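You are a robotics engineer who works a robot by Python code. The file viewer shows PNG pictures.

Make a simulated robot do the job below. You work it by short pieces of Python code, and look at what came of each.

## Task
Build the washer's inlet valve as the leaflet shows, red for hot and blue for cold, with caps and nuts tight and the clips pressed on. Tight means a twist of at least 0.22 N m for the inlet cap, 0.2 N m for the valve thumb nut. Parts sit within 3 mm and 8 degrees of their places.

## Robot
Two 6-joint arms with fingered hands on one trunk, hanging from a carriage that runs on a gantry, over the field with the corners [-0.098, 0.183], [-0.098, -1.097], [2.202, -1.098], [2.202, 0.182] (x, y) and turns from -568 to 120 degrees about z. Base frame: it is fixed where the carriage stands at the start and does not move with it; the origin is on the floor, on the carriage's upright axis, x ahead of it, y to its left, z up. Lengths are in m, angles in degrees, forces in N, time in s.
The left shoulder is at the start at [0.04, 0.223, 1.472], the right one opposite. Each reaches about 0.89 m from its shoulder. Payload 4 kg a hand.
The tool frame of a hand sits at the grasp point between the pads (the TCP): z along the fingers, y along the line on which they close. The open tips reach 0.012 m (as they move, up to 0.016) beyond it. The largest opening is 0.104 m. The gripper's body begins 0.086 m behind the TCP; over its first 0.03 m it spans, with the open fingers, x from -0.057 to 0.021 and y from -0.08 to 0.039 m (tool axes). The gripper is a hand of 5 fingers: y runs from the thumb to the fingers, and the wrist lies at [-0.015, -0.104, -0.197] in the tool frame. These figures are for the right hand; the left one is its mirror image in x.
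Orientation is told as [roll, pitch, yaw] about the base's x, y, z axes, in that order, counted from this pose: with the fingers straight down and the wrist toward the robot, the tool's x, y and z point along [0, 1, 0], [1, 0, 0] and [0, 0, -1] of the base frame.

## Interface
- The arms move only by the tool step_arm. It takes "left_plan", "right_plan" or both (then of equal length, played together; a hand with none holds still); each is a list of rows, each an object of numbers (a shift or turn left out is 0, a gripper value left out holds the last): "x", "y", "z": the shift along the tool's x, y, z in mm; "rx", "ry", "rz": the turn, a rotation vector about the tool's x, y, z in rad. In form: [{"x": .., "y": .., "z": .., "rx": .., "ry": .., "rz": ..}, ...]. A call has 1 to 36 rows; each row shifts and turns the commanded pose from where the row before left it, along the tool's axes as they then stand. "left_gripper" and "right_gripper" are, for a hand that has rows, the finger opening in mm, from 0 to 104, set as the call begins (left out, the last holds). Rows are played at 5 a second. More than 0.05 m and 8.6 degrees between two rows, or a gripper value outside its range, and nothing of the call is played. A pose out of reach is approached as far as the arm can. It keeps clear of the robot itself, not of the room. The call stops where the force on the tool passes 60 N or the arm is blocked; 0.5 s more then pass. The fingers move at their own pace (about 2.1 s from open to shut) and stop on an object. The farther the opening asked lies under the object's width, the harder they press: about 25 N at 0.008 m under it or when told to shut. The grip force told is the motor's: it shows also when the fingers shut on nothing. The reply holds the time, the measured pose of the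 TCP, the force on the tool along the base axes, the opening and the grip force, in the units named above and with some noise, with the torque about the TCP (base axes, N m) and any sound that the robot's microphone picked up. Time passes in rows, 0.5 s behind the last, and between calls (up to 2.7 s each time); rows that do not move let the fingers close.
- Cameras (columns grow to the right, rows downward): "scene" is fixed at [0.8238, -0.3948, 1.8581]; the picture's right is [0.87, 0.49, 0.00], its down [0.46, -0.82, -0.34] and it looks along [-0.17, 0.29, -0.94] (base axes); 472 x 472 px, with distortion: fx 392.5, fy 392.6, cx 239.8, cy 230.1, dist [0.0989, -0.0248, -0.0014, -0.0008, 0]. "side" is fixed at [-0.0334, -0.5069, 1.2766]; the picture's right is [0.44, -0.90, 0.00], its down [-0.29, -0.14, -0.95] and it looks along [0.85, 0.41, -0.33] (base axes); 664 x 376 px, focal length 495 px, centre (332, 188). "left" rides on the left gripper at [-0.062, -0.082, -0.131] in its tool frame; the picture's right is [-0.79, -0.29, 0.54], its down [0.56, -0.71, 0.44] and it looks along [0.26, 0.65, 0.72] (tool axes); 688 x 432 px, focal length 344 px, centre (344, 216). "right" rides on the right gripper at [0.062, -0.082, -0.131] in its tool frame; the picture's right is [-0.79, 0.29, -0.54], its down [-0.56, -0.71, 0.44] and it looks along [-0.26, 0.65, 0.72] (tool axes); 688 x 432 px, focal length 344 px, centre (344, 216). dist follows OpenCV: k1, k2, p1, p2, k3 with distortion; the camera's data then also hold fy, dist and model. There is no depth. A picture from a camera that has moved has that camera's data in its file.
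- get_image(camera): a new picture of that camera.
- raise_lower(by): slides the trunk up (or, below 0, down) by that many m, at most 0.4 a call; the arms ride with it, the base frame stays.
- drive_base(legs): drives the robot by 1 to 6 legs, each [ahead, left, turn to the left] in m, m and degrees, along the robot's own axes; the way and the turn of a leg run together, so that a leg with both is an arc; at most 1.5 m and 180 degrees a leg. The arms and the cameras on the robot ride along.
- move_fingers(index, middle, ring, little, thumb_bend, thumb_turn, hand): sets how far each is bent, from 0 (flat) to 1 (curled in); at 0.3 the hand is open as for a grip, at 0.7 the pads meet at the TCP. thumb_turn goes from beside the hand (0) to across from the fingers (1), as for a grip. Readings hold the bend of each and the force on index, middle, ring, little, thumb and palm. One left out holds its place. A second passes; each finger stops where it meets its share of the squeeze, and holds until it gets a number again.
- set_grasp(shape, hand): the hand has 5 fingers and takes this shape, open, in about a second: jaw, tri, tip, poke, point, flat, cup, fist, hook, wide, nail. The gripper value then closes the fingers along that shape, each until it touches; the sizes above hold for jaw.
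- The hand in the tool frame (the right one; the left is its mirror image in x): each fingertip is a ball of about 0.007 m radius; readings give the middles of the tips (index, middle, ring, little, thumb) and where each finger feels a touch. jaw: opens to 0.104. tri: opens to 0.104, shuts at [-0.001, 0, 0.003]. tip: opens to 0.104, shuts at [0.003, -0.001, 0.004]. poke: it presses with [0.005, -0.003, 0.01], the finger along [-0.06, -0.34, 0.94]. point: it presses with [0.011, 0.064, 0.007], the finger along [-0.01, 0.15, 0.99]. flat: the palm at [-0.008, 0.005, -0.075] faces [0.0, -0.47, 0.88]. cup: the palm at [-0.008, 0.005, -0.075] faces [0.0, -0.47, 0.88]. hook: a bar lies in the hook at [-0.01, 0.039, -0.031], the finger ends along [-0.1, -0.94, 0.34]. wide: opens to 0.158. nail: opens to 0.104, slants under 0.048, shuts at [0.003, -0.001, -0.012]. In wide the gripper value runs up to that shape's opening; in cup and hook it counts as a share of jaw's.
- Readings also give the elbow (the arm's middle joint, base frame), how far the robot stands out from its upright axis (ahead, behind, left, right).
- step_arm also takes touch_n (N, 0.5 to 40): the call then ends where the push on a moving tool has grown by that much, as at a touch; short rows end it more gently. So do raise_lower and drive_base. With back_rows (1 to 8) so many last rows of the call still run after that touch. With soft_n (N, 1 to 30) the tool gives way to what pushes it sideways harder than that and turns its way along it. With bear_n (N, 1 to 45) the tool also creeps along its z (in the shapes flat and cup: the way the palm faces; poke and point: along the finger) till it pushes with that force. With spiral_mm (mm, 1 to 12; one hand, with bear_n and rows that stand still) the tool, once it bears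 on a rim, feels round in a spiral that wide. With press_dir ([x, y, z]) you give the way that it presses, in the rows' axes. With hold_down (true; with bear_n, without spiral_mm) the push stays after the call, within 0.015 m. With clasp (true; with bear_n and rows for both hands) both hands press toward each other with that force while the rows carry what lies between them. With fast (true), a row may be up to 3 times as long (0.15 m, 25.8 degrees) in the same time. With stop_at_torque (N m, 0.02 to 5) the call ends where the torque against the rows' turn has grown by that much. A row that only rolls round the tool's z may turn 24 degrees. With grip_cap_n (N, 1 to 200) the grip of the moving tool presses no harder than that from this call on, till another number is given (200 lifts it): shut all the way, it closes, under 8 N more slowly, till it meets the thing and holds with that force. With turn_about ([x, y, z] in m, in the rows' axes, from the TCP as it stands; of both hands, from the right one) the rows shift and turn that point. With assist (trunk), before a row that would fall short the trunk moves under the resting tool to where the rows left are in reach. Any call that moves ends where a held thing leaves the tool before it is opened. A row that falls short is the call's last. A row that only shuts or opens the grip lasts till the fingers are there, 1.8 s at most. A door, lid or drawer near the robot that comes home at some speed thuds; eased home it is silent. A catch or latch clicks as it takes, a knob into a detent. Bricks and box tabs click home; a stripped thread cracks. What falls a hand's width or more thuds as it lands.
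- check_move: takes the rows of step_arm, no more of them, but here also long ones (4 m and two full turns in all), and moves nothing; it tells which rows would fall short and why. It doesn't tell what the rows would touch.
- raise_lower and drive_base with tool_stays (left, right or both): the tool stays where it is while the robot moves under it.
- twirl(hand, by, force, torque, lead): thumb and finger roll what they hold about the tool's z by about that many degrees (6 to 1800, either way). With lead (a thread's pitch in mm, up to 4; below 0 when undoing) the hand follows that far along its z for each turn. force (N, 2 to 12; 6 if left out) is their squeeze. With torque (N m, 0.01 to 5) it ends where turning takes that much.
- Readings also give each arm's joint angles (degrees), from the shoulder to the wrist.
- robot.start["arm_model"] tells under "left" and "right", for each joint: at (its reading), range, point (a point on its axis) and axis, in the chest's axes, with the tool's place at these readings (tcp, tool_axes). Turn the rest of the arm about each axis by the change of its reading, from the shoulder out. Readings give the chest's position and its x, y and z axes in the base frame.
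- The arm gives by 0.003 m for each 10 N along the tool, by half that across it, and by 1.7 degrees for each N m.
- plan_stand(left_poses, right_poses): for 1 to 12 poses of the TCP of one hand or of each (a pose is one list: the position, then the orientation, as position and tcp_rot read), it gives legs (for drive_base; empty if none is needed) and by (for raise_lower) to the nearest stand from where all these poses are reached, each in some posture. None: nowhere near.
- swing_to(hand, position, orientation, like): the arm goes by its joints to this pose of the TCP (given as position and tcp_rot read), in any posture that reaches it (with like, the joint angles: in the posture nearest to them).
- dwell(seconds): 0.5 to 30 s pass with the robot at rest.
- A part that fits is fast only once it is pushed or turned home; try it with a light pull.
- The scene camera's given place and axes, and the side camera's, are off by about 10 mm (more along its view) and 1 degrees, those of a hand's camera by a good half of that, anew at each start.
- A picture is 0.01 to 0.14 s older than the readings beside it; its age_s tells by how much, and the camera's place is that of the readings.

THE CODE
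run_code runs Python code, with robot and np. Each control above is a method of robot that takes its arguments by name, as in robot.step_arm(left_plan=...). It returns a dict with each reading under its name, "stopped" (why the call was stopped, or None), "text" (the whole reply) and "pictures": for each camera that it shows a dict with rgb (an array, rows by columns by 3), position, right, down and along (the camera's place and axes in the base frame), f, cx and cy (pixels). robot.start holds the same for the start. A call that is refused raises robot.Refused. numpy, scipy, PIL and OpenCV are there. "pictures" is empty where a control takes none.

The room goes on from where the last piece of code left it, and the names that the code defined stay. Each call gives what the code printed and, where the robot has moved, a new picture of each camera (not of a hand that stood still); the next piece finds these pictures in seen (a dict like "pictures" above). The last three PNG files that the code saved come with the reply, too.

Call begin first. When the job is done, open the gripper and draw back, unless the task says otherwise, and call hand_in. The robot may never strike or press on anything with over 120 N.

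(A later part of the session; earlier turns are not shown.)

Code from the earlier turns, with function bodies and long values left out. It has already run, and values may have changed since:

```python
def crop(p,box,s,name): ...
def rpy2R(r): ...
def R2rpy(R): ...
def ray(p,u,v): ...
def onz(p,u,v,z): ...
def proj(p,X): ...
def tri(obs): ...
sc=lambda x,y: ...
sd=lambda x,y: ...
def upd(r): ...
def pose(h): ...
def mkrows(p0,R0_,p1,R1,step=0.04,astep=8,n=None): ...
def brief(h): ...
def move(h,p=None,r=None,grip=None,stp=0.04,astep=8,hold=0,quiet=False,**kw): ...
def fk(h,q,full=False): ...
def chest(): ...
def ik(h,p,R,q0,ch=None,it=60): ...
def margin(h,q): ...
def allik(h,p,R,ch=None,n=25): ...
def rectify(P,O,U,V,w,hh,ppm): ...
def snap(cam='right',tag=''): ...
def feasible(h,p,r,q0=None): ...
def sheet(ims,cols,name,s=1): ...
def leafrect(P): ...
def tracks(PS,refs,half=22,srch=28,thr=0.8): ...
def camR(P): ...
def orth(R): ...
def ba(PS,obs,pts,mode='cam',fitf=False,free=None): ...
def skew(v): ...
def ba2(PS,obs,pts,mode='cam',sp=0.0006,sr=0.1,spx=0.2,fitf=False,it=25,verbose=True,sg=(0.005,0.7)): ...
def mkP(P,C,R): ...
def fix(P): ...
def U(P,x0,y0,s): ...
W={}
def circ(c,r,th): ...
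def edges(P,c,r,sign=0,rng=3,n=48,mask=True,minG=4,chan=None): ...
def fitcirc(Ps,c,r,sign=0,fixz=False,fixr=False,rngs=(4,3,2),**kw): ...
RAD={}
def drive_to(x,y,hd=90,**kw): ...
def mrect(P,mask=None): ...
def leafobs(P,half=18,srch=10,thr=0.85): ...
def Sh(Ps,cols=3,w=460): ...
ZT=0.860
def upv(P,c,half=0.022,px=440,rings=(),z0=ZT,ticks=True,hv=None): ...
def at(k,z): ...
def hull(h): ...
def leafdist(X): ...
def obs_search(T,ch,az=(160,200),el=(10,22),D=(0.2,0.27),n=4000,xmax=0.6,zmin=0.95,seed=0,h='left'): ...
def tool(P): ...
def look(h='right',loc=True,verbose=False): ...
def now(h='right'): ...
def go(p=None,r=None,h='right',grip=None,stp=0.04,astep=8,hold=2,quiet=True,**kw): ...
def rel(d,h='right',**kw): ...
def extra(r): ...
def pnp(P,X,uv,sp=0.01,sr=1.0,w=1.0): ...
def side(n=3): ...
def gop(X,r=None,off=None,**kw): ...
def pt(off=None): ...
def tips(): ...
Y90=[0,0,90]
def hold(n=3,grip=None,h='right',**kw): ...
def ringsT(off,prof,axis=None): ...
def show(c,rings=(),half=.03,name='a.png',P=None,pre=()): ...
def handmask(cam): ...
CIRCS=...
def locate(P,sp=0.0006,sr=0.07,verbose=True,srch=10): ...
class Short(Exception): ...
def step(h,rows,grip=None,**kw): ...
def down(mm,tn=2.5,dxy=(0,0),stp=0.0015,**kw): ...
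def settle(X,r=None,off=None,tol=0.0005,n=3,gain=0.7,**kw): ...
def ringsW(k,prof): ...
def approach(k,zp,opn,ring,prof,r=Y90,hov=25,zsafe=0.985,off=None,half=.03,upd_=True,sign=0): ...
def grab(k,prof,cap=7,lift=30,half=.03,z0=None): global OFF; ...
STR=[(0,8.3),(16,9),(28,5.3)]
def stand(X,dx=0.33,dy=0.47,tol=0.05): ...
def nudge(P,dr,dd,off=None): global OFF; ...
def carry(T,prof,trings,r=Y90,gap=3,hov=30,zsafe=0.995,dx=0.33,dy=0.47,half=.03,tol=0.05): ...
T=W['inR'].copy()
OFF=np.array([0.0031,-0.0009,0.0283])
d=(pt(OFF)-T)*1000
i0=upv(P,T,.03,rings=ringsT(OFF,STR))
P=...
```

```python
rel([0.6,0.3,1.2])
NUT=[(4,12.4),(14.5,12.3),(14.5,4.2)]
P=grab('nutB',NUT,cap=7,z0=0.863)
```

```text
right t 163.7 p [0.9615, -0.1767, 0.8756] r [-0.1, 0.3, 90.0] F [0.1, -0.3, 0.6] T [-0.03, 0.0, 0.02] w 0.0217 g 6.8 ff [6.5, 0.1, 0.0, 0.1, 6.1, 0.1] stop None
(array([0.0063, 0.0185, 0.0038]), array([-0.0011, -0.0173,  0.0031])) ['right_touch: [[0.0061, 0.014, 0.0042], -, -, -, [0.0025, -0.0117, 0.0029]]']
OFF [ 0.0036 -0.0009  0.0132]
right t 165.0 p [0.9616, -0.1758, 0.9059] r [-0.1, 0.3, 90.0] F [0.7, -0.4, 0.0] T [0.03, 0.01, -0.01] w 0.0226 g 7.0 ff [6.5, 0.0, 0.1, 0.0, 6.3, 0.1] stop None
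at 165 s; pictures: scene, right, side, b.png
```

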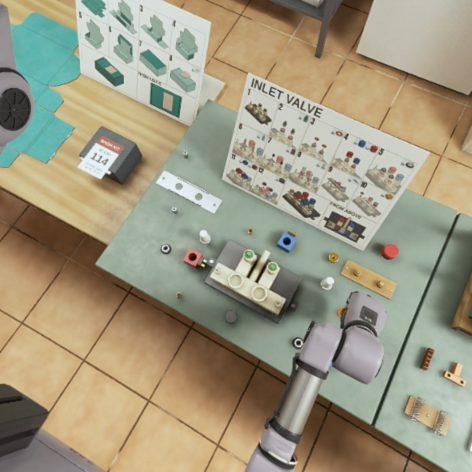

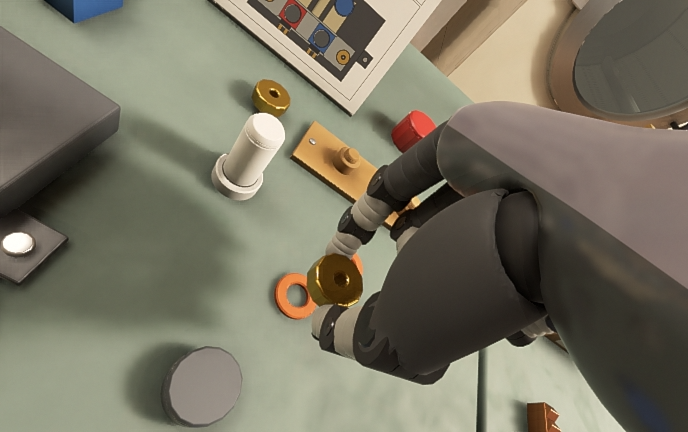

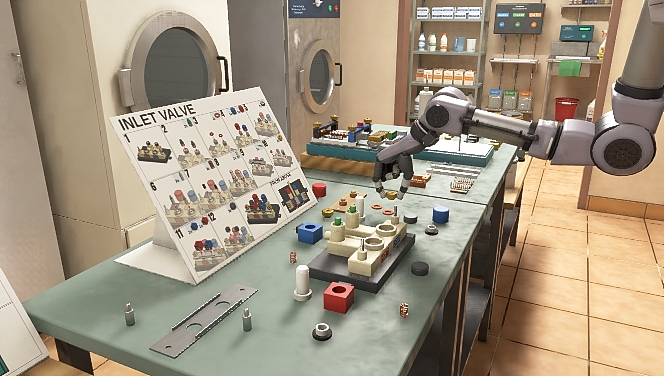

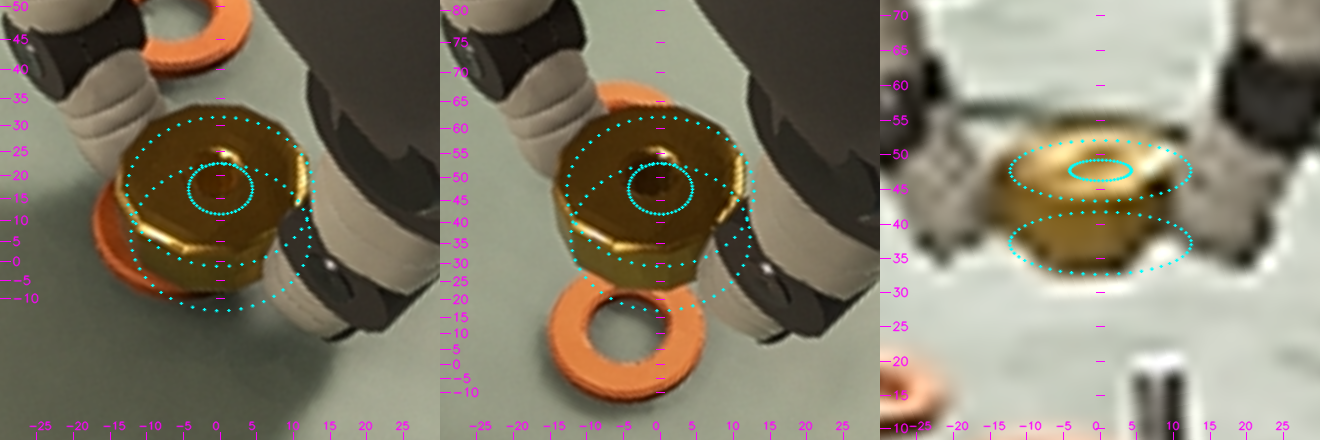

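```python
OFF=np.array([0.0036,0.0012,0.0130])
X=np.array([1.025,-0.195,ZT])
gop(X+[0,0,.03],None,OFF);look();gop(X+[0,0,.005],None,OFF,stp=0.01,touch_n=2);look()
down(9,tn=1.5,stp=0.001);P=look();print((pt(OFF)-X)*1000)
i0=upv(side(),X+[0,0,.01],.03)
hold(5,38);rel([0,0,40],stp=0.01);P=look()
W['nutB']=np.r_[pt(OFF)[:2],0.8735]
c,rr,e,n=fitcirc([P],W['nutB'],.0123,fixz=True,fixr=True,mask=False);print(c,e);W['nutB']=c
sheet([i0,upv(P,at('nutB',10),.03,rings=[(c,.0123)]),upv(side(),at('nutB',10),.03,rings=[(c,.0123)])],3,'a.png')
```

```text
right t 170.1 p [1.0285, -0.1955, 0.8721] r [-0.1, 0.3, 90.0] F [-0.7, 0.4, 1.1] T [0.0, 0.01, -0.01] w 0.0228 g 7.4 ff [6.7, 0.0, 0.0, 0.1, 6.9, 0.0] stop stopped in row 9 (right hand): the force on the tool changed by as much as was asked; the commanded pose now lies on the row's line, as far along as the tool got
[-0.4262  0.3101 -0.329 ]
[ 1.0233 -0.1957  0.8735] 0.24315770156054778
at 174 s; pictures: scene, right, side, a.png
```

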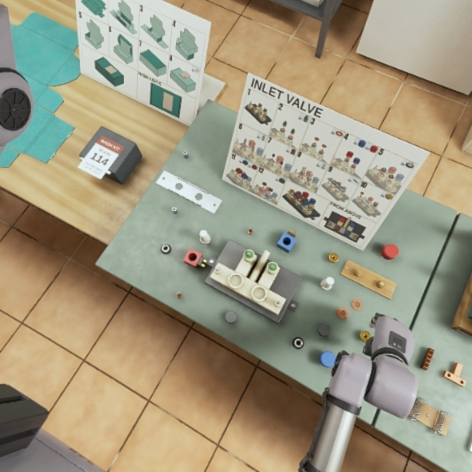

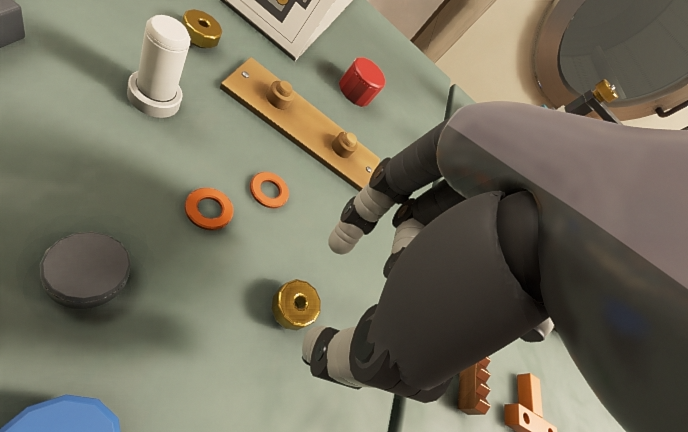

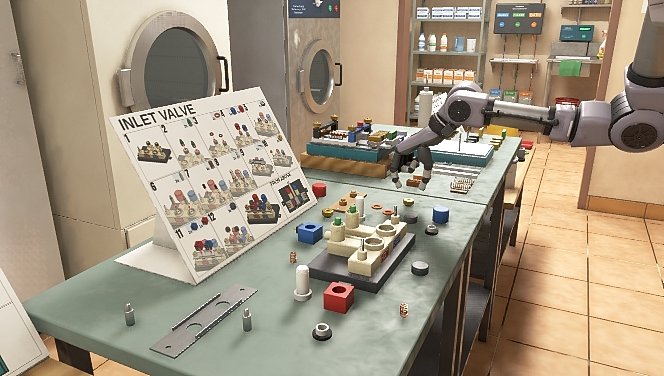

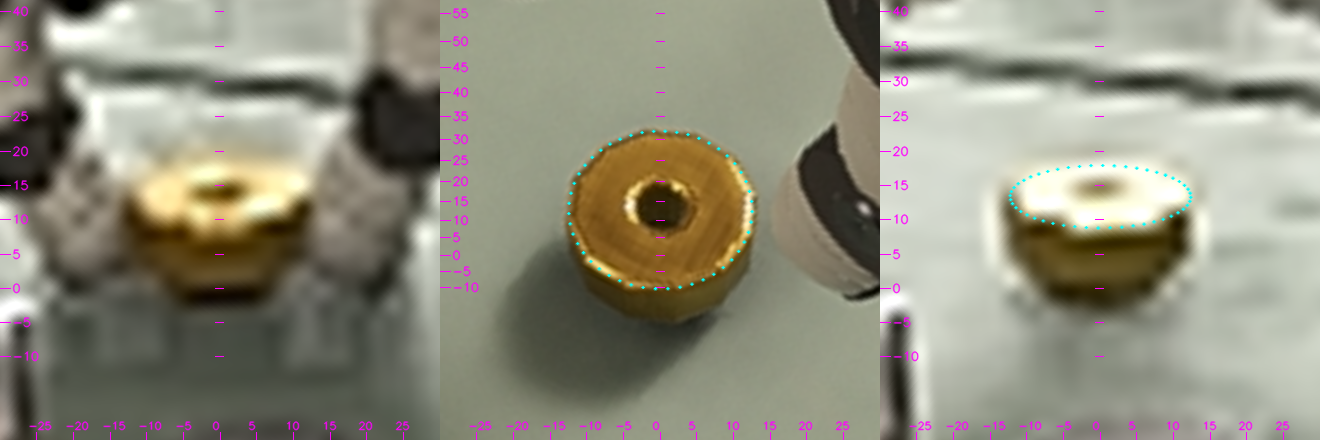

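```python
g=onz(P,209,208,0.8628);c,rr,e,n=fitcirc([P],g,.0124,fixz=True,mask=False);print(c,rr,e);W['wshB']=c
print(fitcirc([P],c,.007,fixz=True,mask=False),fitcirc([P],W['wshA'],.0124,fixz=True,mask=False))
upd(robot.set_grasp(shape='nail',hand='right'))
NAIL=np.array([0.0042,-0.001,-0.0125])
WSH=[(2.8,12.3),(2.8,6.8)]
approach('wshB',14,36,(2.8,12.3),WSH,off=NAIL,zsafe=0.93);brief('right')
```

```text
[ 0.9565 -0.1697  0.8628] 0.012791928231754337 0.109191015366327
(array([ 0.9565, -0.1698,  0.8628]), np.float64(0.006800308661144455), 0.13481062977656882, 1) (array([ 0.9788, -0.1342,  0.8626]), np.float64(0.012741223644970321), 0.18244891372836802, 1)
fit shift [0.31 0.37 0.  ] res 0.51
settled err mm [ 0.76 -0.59 -0.23] rpy [ 0.11  0.12 90.  ]
settled err mm [ 0.36  0.2  -0.11] rpy [ 0.12  0.13 89.93]
(array([ 0.0086,  0.0253, -0.0118]), array([ 0.0002, -0.0261, -0.0131]))
right t 183.5 p [0.9619, -0.1676, 0.8607] r [0.1, 0.2, 90.0] F [0.1, 0.6, 0.6] T [0.03, 0.0, -0.01] w 0.0362 g 0.1 ff [0.1, 0.0, 0.0, 0.1, 0.0, 0.1] stop None
at 184 s; pictures: scene, right, side, a.png
```

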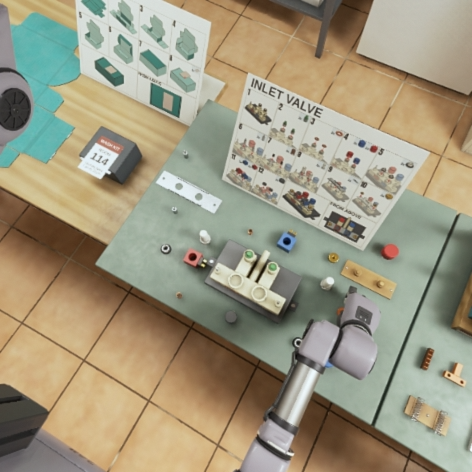

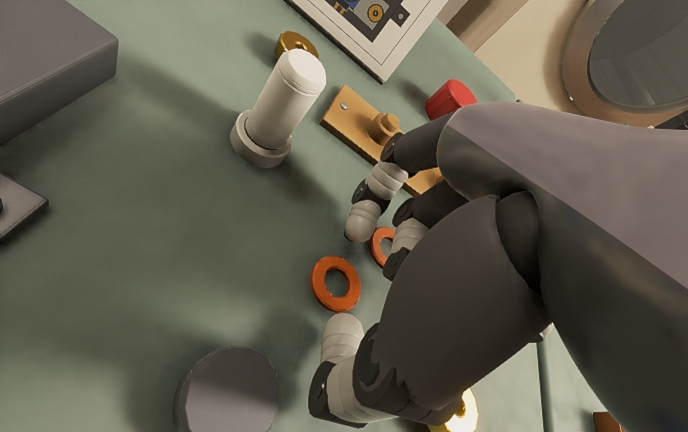

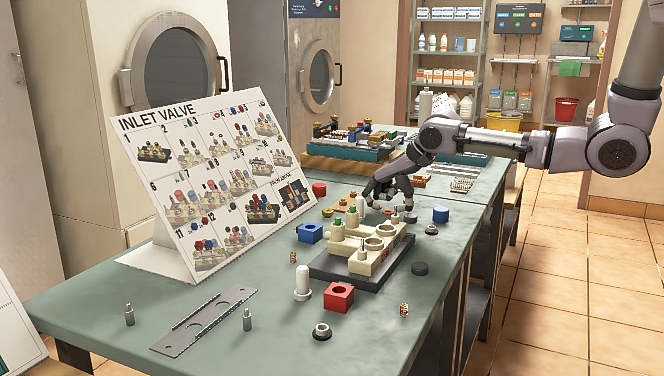

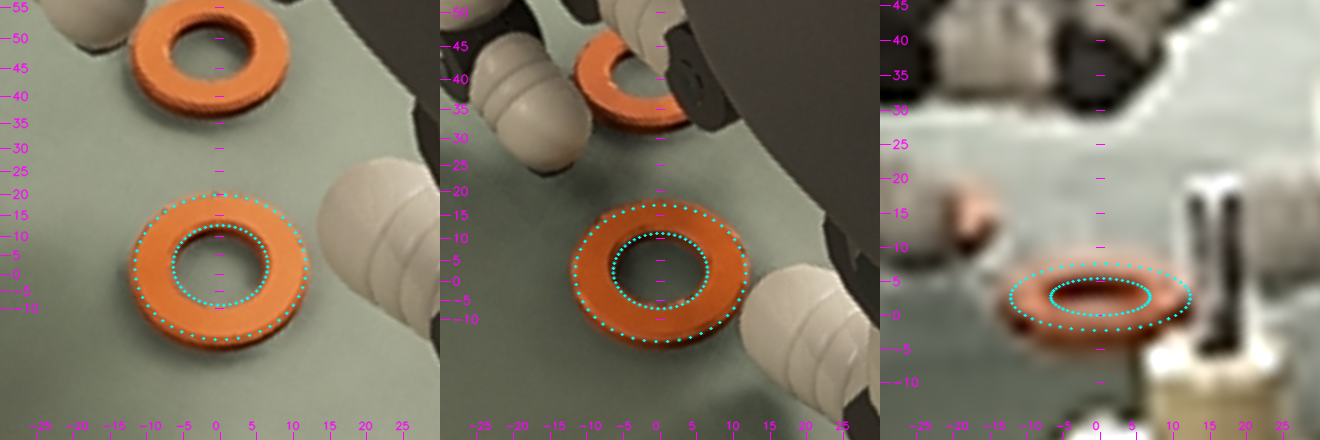

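```python
WSH=[(3,12.8),(3,6.9)]
def nailgrab(k,prof,cap=5,lift=32,half=.03):
    global OFF
    r=hold(6,bear_n=3);brief('right');extra(r)
    r=hold(6,0,grip_cap_n=cap,bear_n=3);brief('right');print(tips(),[l for l in r['text'].split('\n') if 'right_touch' in l])
    P=look();p,R=now();OFF=R.T@(at(k,0)-p);print('OFF',OFF)
    i0=upv(P,pt(OFF),half,rings=ringsT(OFF,prof))
    rel([0,0,lift],stp=0.008);P=look();brief('right')
    return show(pt(OFF),ringsT(OFF,prof),P=P,pre=[i0],half=half,name='b.png')
rel([-0.3,0,-2]);P=nailgrab('wshB',WSH)
```

```text
right t 185.6 p [0.9604, -0.1678, 0.8544] r [0.2, 0.1, 90.0] F [-0.4, 0.0, 3.8] T [0.03, 0.04, 0.0] w 0.0363 g 0.1 ff [2.9, 0.0, 0.1, 0.0, 1.0, 0.0] stop None
right joints allow a turn about the tool's z of: [170.0, -140.0]
right t 187.3 p [0.9602, -0.1682, 0.8547] r [0.1, 0.2, 89.9] F [-0.2, -0.4, 4.3] T [-0.02, 0.01, -0.01] w 0.0194 g 5.8 ff [4.6, 0.0, 0.0, 0.0, 5.8, 0.0] stop None
(array([ 0.0071,  0.0146, -0.0122]), array([-0.0001, -0.0201, -0.0129])) ['right_touch: [[0.0091, 0.0097, -0.0088], -, -, -, [0.0015, -0.0147, -0.008]]']
OFF [ 0.0037 -0.0007 -0.0043]
right t 188.9 p [0.9614, -0.1689, 0.8866] r [0.1, 0.2, 90.0] F [-0.4, 0.0, -0.7] T [-0.01, 0.01, -0.02] w 0.018 g 4.7 ff [4.0, 0.0, 0.0, 0.0, 3.8, 0.0] stop None
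at 189 s; pictures: scene, right, side, b.png
```

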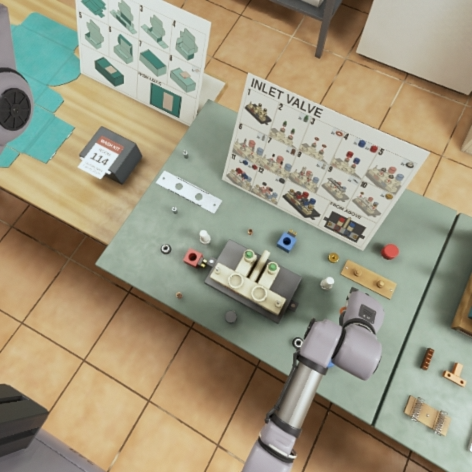

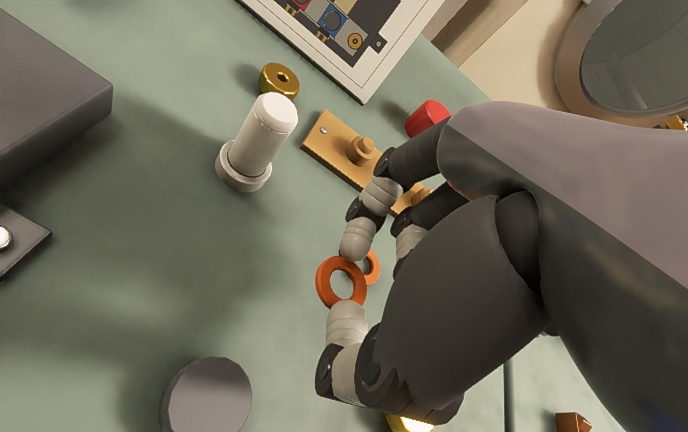

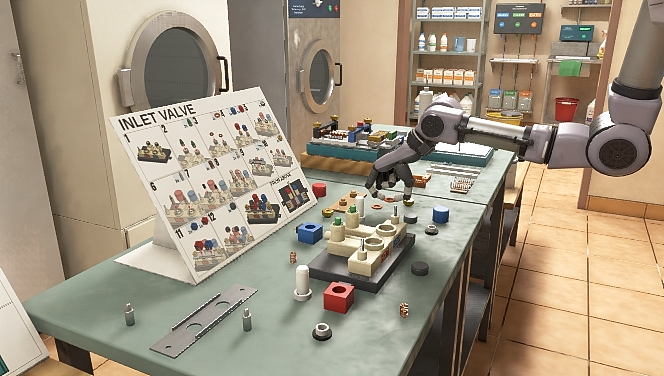

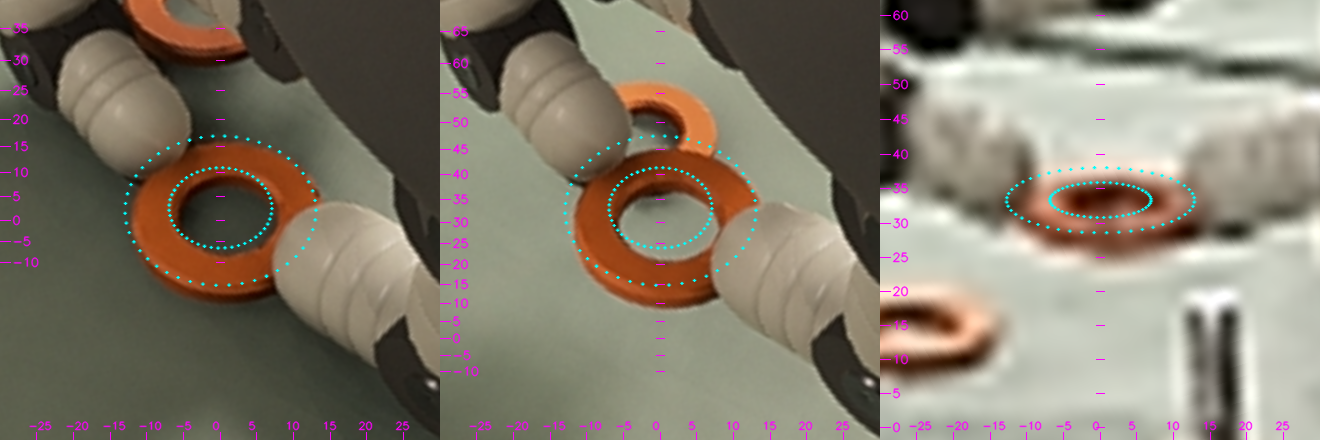

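```python
def refit(P,dz,r,sign=0,rngs=(3,2,2),**kw):
    global OFF
    p,R=tool(P);c0=p+R@OFF+[0,0,dz/1000]
    c,rr,e,n=fitcirc([P],c0,r/1000,sign,fixz=True,fixr=True,mask=False,rngs=rngs,**kw)
    print('refit',((c-c0)*1000).round(2),round(e,2));OFF=OFF+R.T@(c-c0);print('OFF',OFF)
nudge(P,1.3,1.8);refit(P,3,6.9)
T=W['inL']+[0,0,.012]
P=carry(T,WSH,[(W['inL'],.0128),(T,.0053)],zsafe=0.98,dx=0.31)
```

```text
OFF [ 0.004  -0.0033 -0.0043]
refit [-0.05  0.1  -0.  ] 0.36
OFF [ 0.004  -0.0032 -0.0043]
base [0.3873, -0.638, 1.4139] None
loc n 56 1 d [-0.11  0.15 -0.04] [-0.02  0.08  0.05]
settled err mm [ 0.09 -0.32 -0.12] rpy [-0.36 -0.09 89.9 ]
settled err mm [ 0.08 -0.12  0.11] rpy [-0.28 -0.14 89.93]
right t 195.6 p [0.6991, -0.1651, 0.9452] r [-0.3, -0.1, 90.0] F [-0.1, -0.1, -0.1] T [0.01, -0.02, 0.05] w 0.0174 g 5.0 ff [4.1, 0.0, 0.0, 0.1, 4.0, 0.0] stop None
at 196 s; pictures: scene, right, left, side, a.png
```

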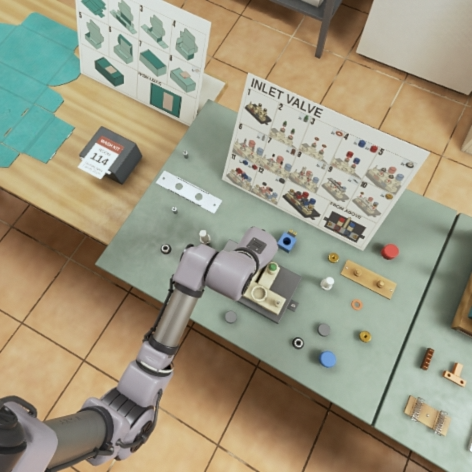

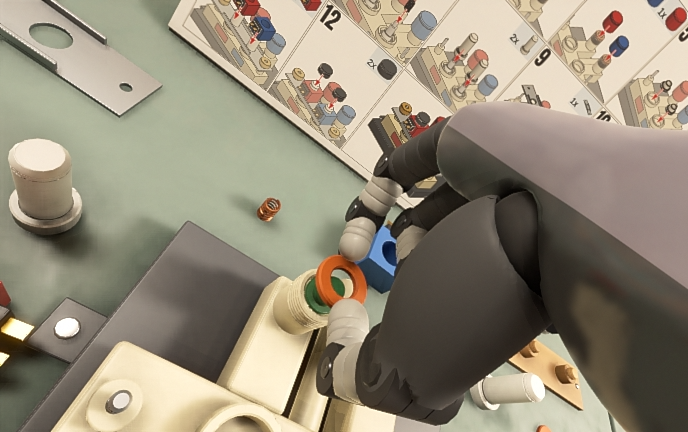

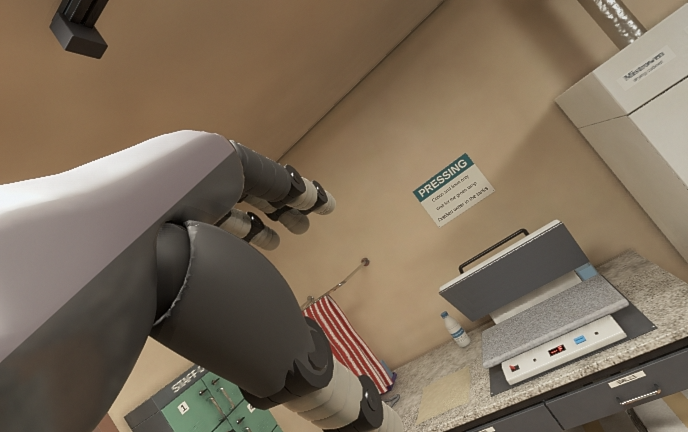

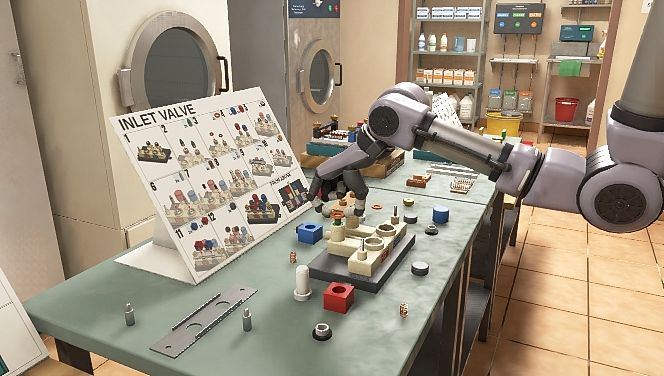

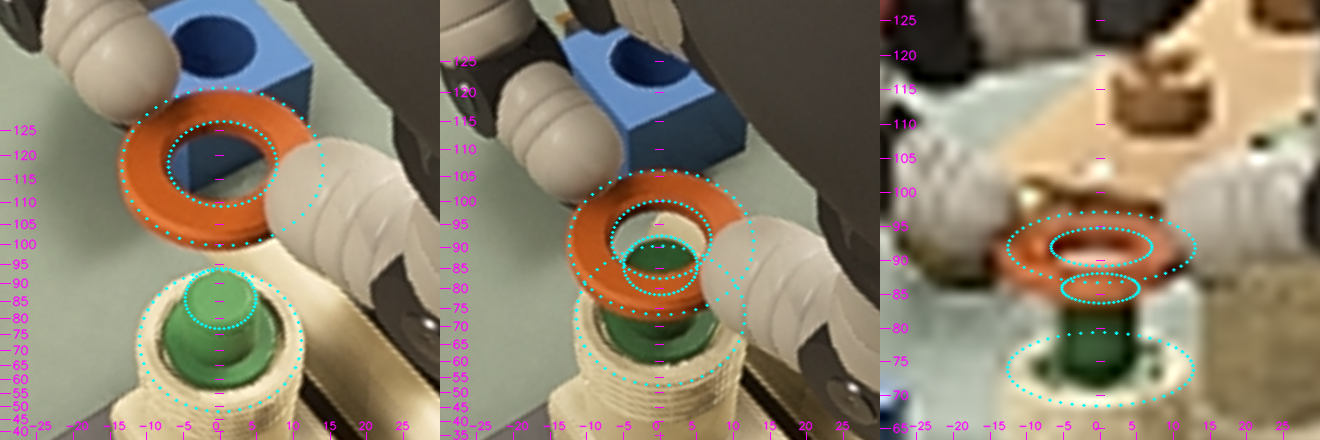

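```python
def slide(P,dz):
    global OFF
    p,R=tool(P);c=p+R@OFF;a=c-P['position'];OFF=OFF+R.T@(a*dz/1000/a[2]);print('OFF',OFF)
slide(P,-1.3);settle(T+[0,0,.002],None,OFF,tol=0.0004,touch_n=2)
T=W['inL']
r=down(16,tn=1.5,stp=0.001);P=look();d=(pt(OFF)-T)*1000;print(d)
show(T,ringsT(OFF,WSH),P=P,half=.025);
```

```text
OFF [ 0.0034 -0.0024 -0.003 ]
settled err mm [-0.64  0.01 -0.07] rpy [-0.26 -0.15 89.94]
right t 202.1 p [0.6979, -0.1642, 0.931] r [-0.3, -0.1, 90.0] F [0.2, -0.4, -0.1] T [-0.06, 0.01, -0.03] w 0.0181 g 5.0 ff [4.0, 0.1, 0.1, 0.0, 4.3, 0.1] stop stopped in row 17 (right hand): the force on the tool changed by as much as was asked; the commanded pose now lies on the row's line, as far along as the tool got
[-0.1432 -0.2185  0.3028]
at 202 s; pictures: scene, right, side, a.png
```

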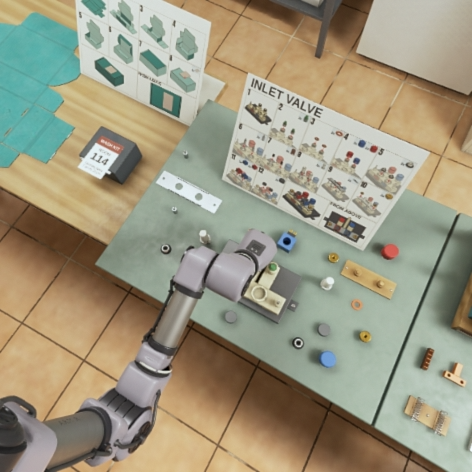

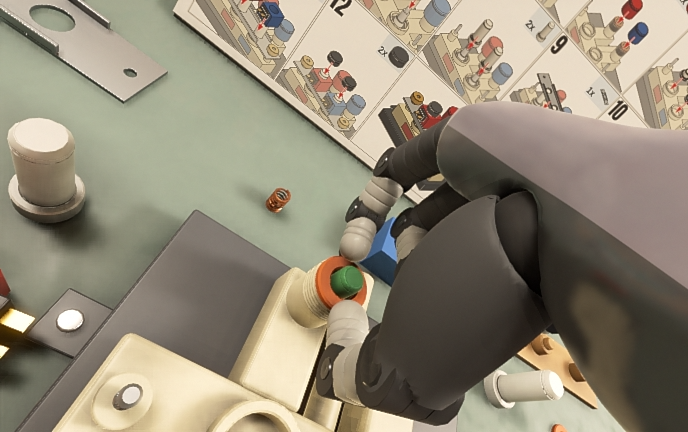

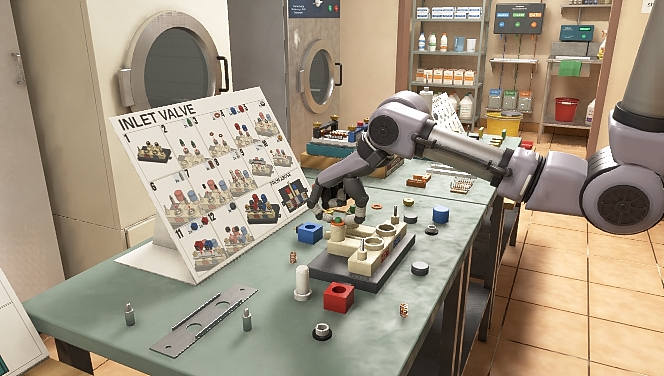

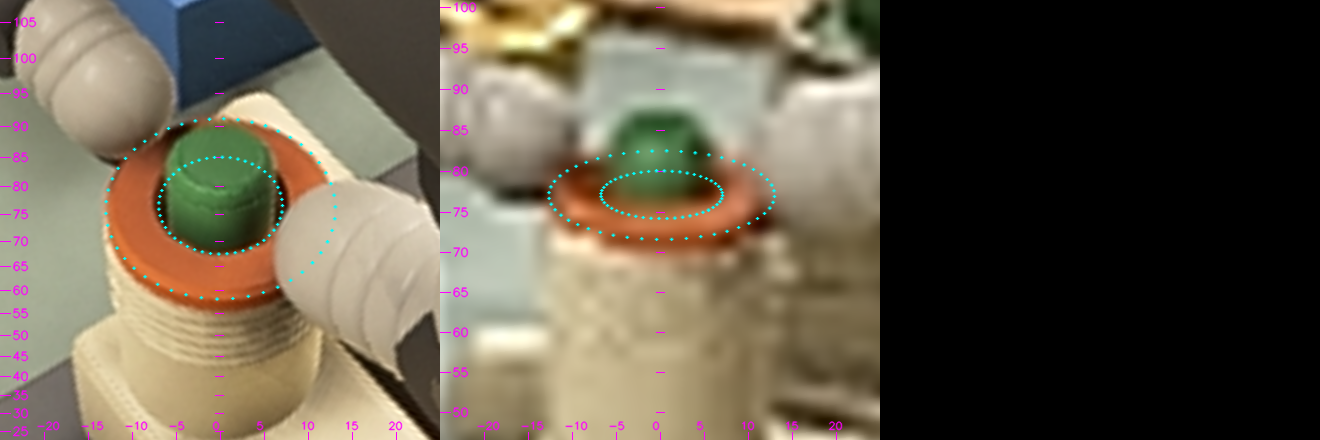

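```python
hold(5,36);rel([0,0,40],stp=0.01);P=look()
print((fitcirc([P],T+[0,0,.003],.0128,fixz=True,fixr=True,mask=False)[0]-T)*1000)
show(T,[(T+[0,0,.003],.0128)],P=P,half=.025,name='c.png')
go([0.70,-0.165,0.985]);stand(W['wshA']);look()
approach('wshA',13,36,(3,12.8),WSH,off=NAIL,zsafe=0.95);brief('right')
```

```text
[-0.3828  0.0329  3.    ]
base [0.6478, -0.6021, 1.4138] None
fit shift [-0.4 -0.6 -0. ] res 0.14
settled err mm [-0.38  0.59  0.01] rpy [-0.03  0.04 89.87]
settled err mm [0.15 1.7  0.3 ] rpy [-0.05  0.05 89.91]
(array([ 0.0077,  0.0244, -0.0121]), array([ 0.0005, -0.0268, -0.0131]))
right t 218.0 p [0.9835, -0.1314, 0.8601] r [0.0, 0.1, 89.9] F [0.3, 0.2, 0.0] T [-0.02, -0.01, -0.02] w 0.0356 g 0.0 ff [0.1, 0.0, 0.0, 0.0, 0.0, 0.0] stop None
at 218 s; pictures: scene, right, left, side, c.png, a.png
```

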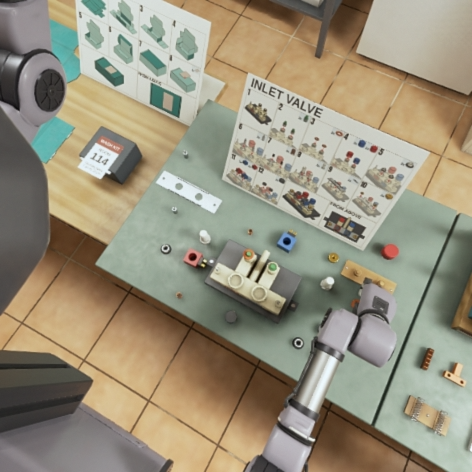

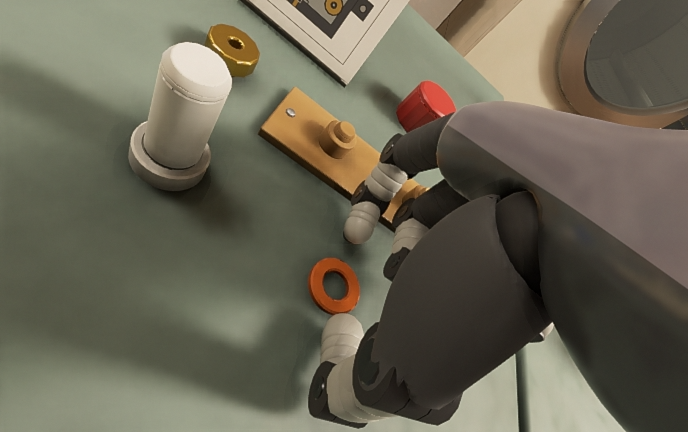

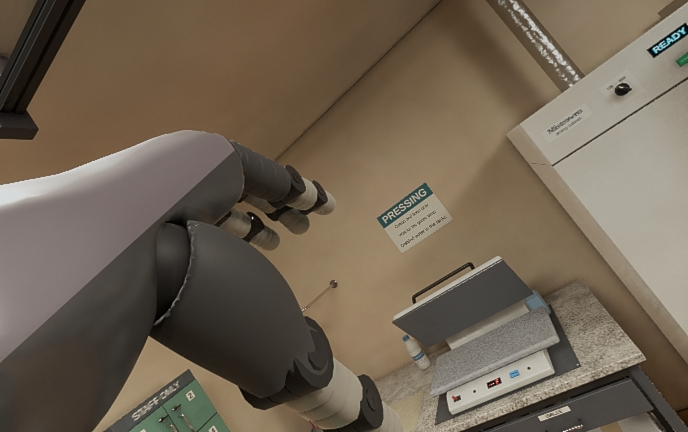

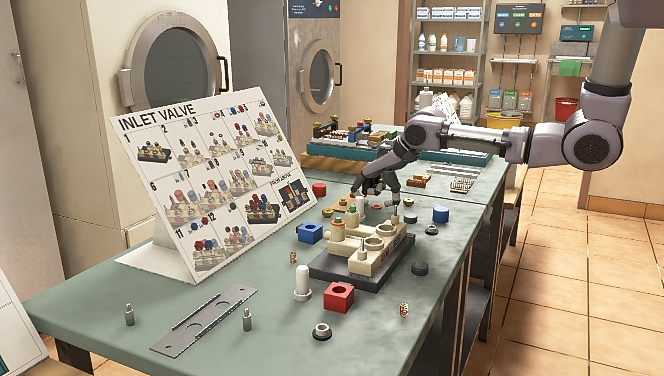

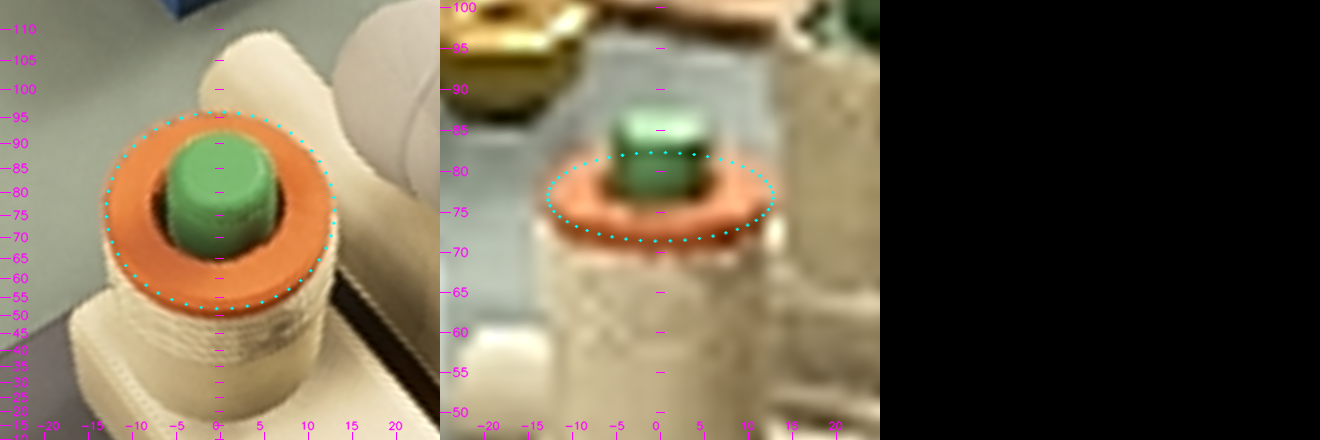

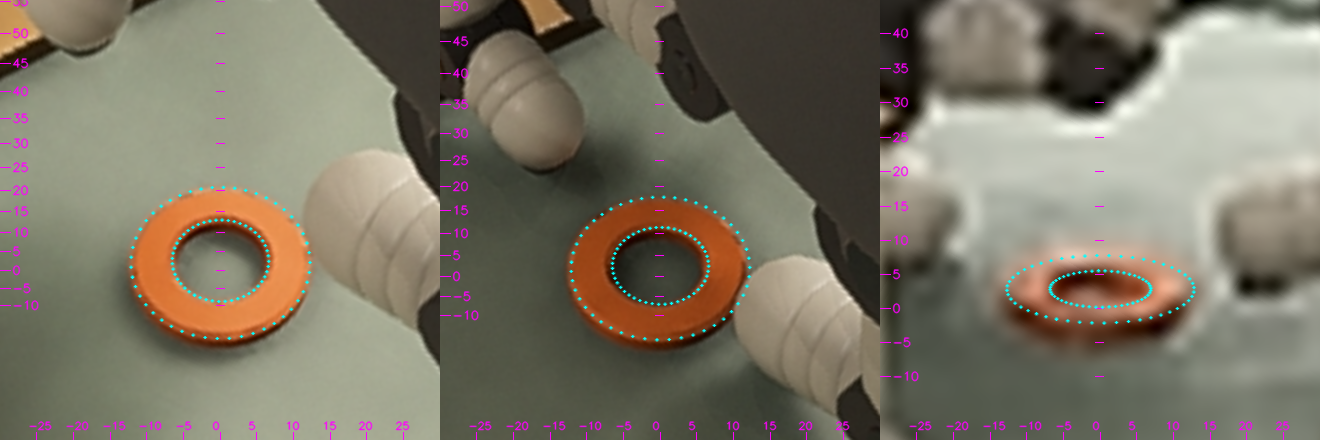

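```python
rel([0,-0.5,-1]);P=nailgrab('wshA',WSH)
OFF=np.array([0.004,-0.0030,-0.0043]);refit(P,3,6.9,rngs=(4,3,2));slide(P,-1.3)
T=W['inR']+[0,0,.012]
P=carry(T,WSH,[(W['inR'],.0128),(T,.0053)],zsafe=0.98,dx=0.35)
```

```text
right t 220.4 p [0.9826, -0.1315, 0.8555] r [0.0, 0.0, 89.9] F [-0.7, -0.7, 4.5] T [-0.05, 0.05, -0.02] w 0.0361 g 0.0 ff [2.0, 0.0, 0.1, 0.0, 2.1, 0.1] stop None
right joints allow a turn about the tool's z of: [170.0, -160.0]
right t 222.1 p [0.9827, -0.1314, 0.8555] r [0.0, 0.0, 89.9] F [0.2, 0.7, 2.1] T [0.01, 0.01, 0.01] w 0.0196 g 4.7 ff [5.2, 0.0, 0.0, 0.0, 3.6, 0.1] stop None
(array([ 0.0068,  0.0152, -0.0114]), array([ 0.0003, -0.0194, -0.0137])) ['right_touch: [[0.0083, 0.0105, -0.0075], -, -, -, [0.0021, -0.0136, -0.0089]]']
OFF [ 0.0043 -0.0028 -0.0047]
right t 224.3 p [0.9825, -0.1322, 0.8853] r [0.0, 0.1, 89.9] F [0.3, 1.0, 0.4] T [0.06, -0.03, -0.01] w 0.0188 g 3.4 ff [3.4, 0.0, 0.0, 0.0, 3.0, 0.1] stop None
refit [-1.07  0.53 -0.  ] 0.31
OFF [ 0.0051 -0.0025 -0.0043]
OFF [ 0.0045 -0.0017 -0.003 ]
base [0.4126, -0.6358, 1.4147] None
loc n 54 3 d [-0.67 -0.12  0.45] [-0.05 -0.05  0.05]
settled err mm [-0.18 -0.41 -0.26] rpy [-0.02  0.08 89.93]
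settled err mm [0.01 0.19 0.45] rpy [-0.02  0.14 89.92]
right t 230.9 p [0.765, -0.1653, 0.9459] r [0.0, 0.1, 89.9] F [-0.4, -0.4, 0.8] T [0.03, 0.01, -0.01] w 0.0173 g 3.3 ff [3.5, 0.0, 0.0, 0.0, 3.7, 0.0] stop None
at 231 s; pictures: scene, right, left, side, b.png, a.png
```

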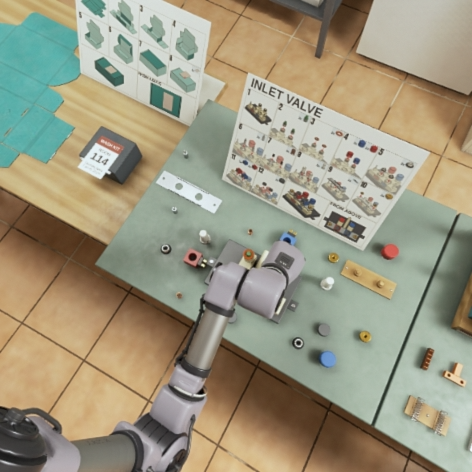

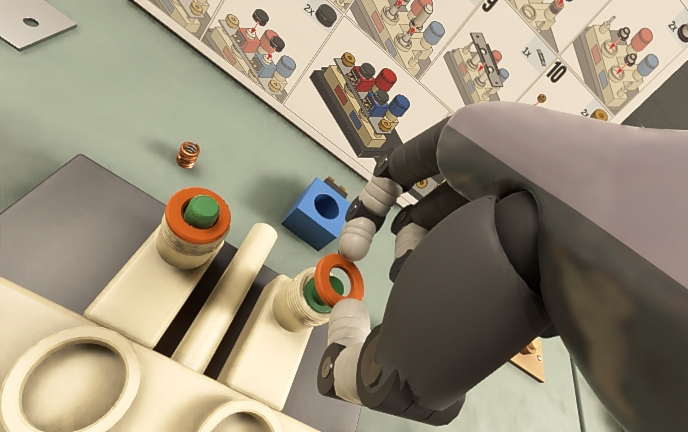

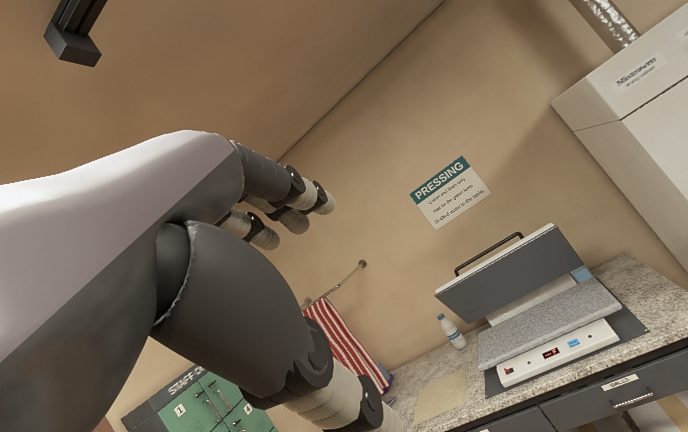

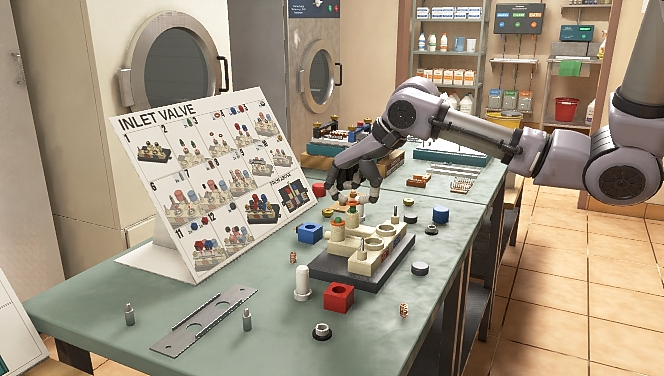

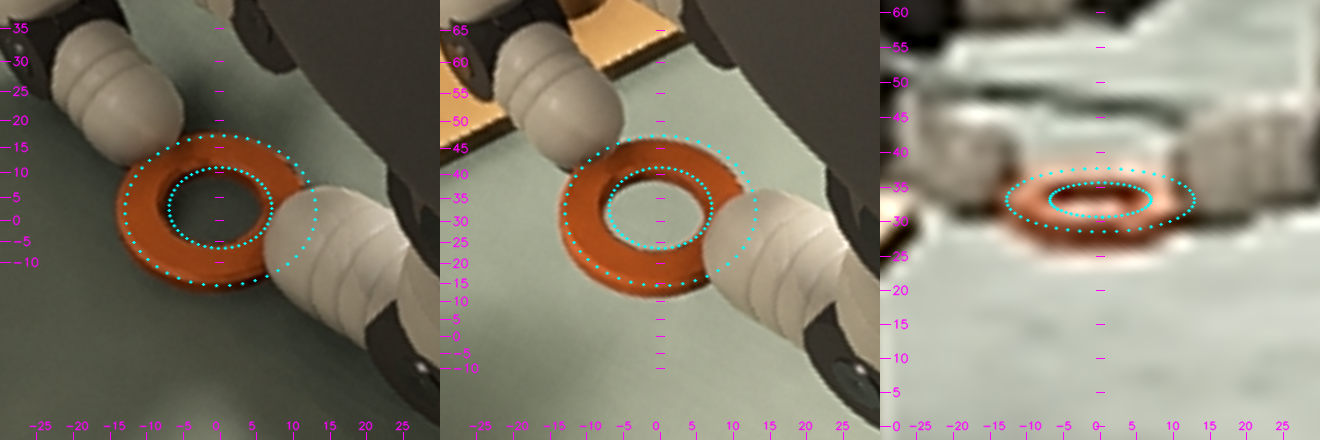

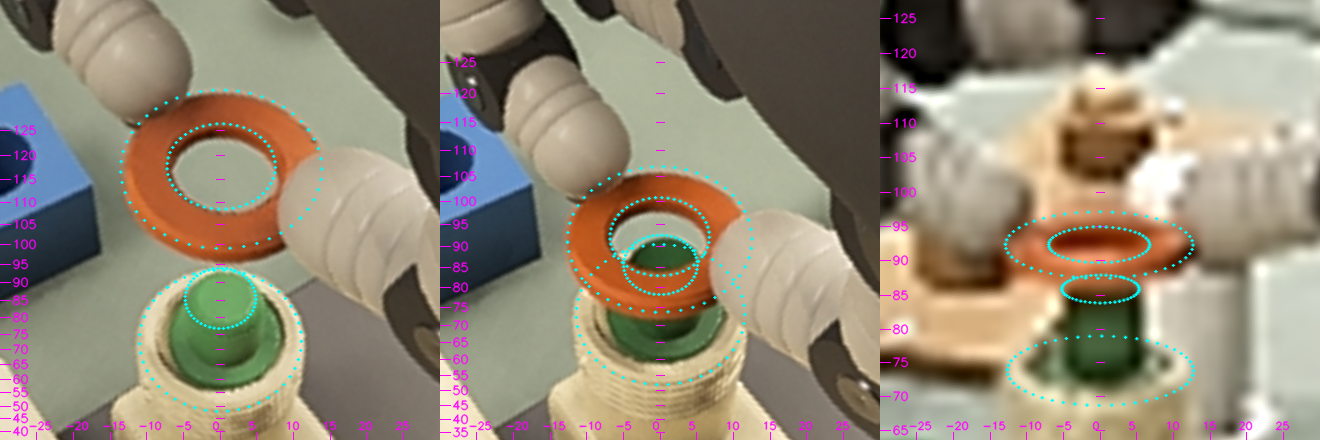

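```python
T=W['inR']
r=down(18,tn=1.5,stp=0.001);P=look();d=(pt(OFF)-T)*1000;print(d)
i0=upv(P,T,.025,rings=ringsT(OFF,WSH))
if d[2]<2:
    hold(5,36);rel([0,0,40],stp=0.01);P=look()
    print((fitcirc([P],T+[0,0,.003],.0128,fixz=True,fixr=True,mask=False)[0]-T)*1000)
show(T,[(T+[0,0,.003],.0128)],P=P,half=.025,pre=[i0]);
```

```text
right t 235.3 p [0.7632, -0.1654, 0.9325] r [0.0, 0.1, 89.9] F [0.1, 1.1, 0.7] T [-0.02, 0.02, -0.01] w 0.0173 g 4.7 ff [5.1, 0.0, 0.0, 0.0, 4.9, 0.0] stop stopped in row 19 (right hand): the force on the tool changed by as much as was asked; the commanded pose now lies on the row's line, as far along as the tool got
[0.321  0.6276 0.6517]
[-0.1058 -0.2053  3.    ]
at 239 s; pictures: scene, right, side, a.png
```

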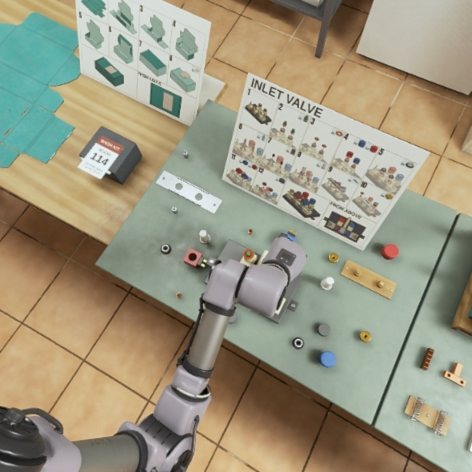

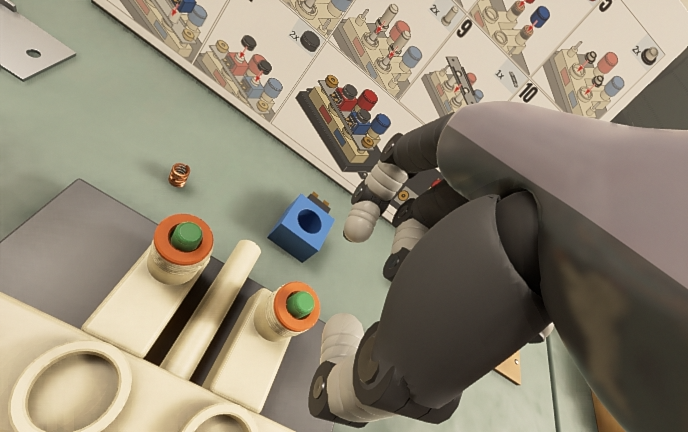

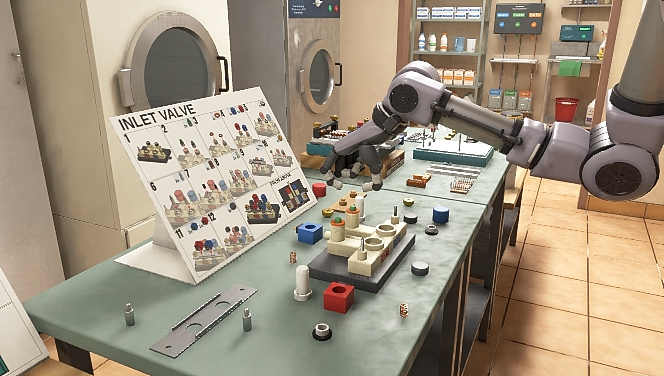

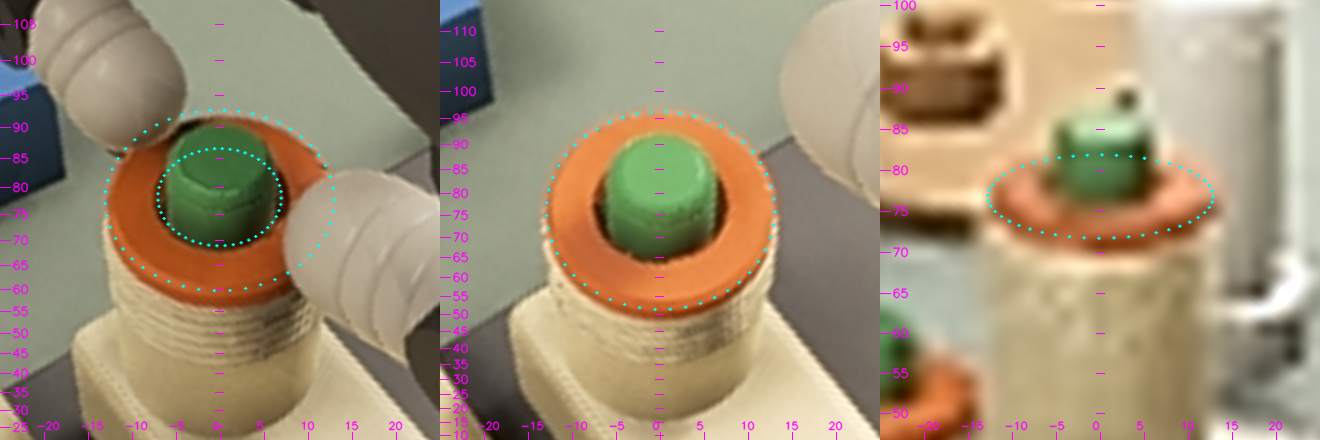

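```python
def stand(X,dx=0.33,dy=0.47,tol=0.05):
    c,C=chest();b=np.array([X[0]-dx,X[1]-dy])
    if np.linalg.norm(b-c[:2])<=tol: return
    if b[1]-c[1]>0.06 and abs(b[0]-c[0])>0.06: drive_to(b[0],c[1])
    elif b[1]-c[1]<-0.06 and abs(b[0]-c[0])>0.06: drive_to(c[0],b[1])
    drive_to(*b)
go([0.763,-0.165,0.99]);upd(robot.set_grasp(shape='tip',hand='right'));hold(2,48)
CIRCS.pop('inL');CIRCS.pop('inR')
stand(W['capR'],dx=0.345,dy=0.50);look()
CAP=[(0,17.2),(24.5,17.2)]
PINC=np.array([0.0042,-0.0005,0.0033])
approach('capR',17.5,48,(24.5,17.2),CAP,off=PINC,half=.035);brief('right')
```

```text
base [0.6499, -0.6362, 1.4147] None
base [0.6503, -0.4772, 1.4146] None
fit shift [0.27 0.46 0.  ] res 0.27
settled err mm [0.08 0.39 0.48] rpy [-0.02  0.09 90.1 ]
settled err mm [-0.31 -0.14 -0.58] rpy [-0.11  0.16 90.06]
(array([0.0086, 0.0302, 0.004 ]), array([-0.0002, -0.0313,  0.0028]))
right t 254.2 p [0.9981, 0.0256, 0.8806] r [0.0, 0.2, 90.1] F [-0.6, -0.5, 0.6] T [0.01, 0.0, -0.01] w 0.0477 g 0.1 ff [0.1, 0.0, 0.1, 0.0, 0.0, 0.1] stop None
at 254 s; pictures: scene, right, left, side, a.png
```

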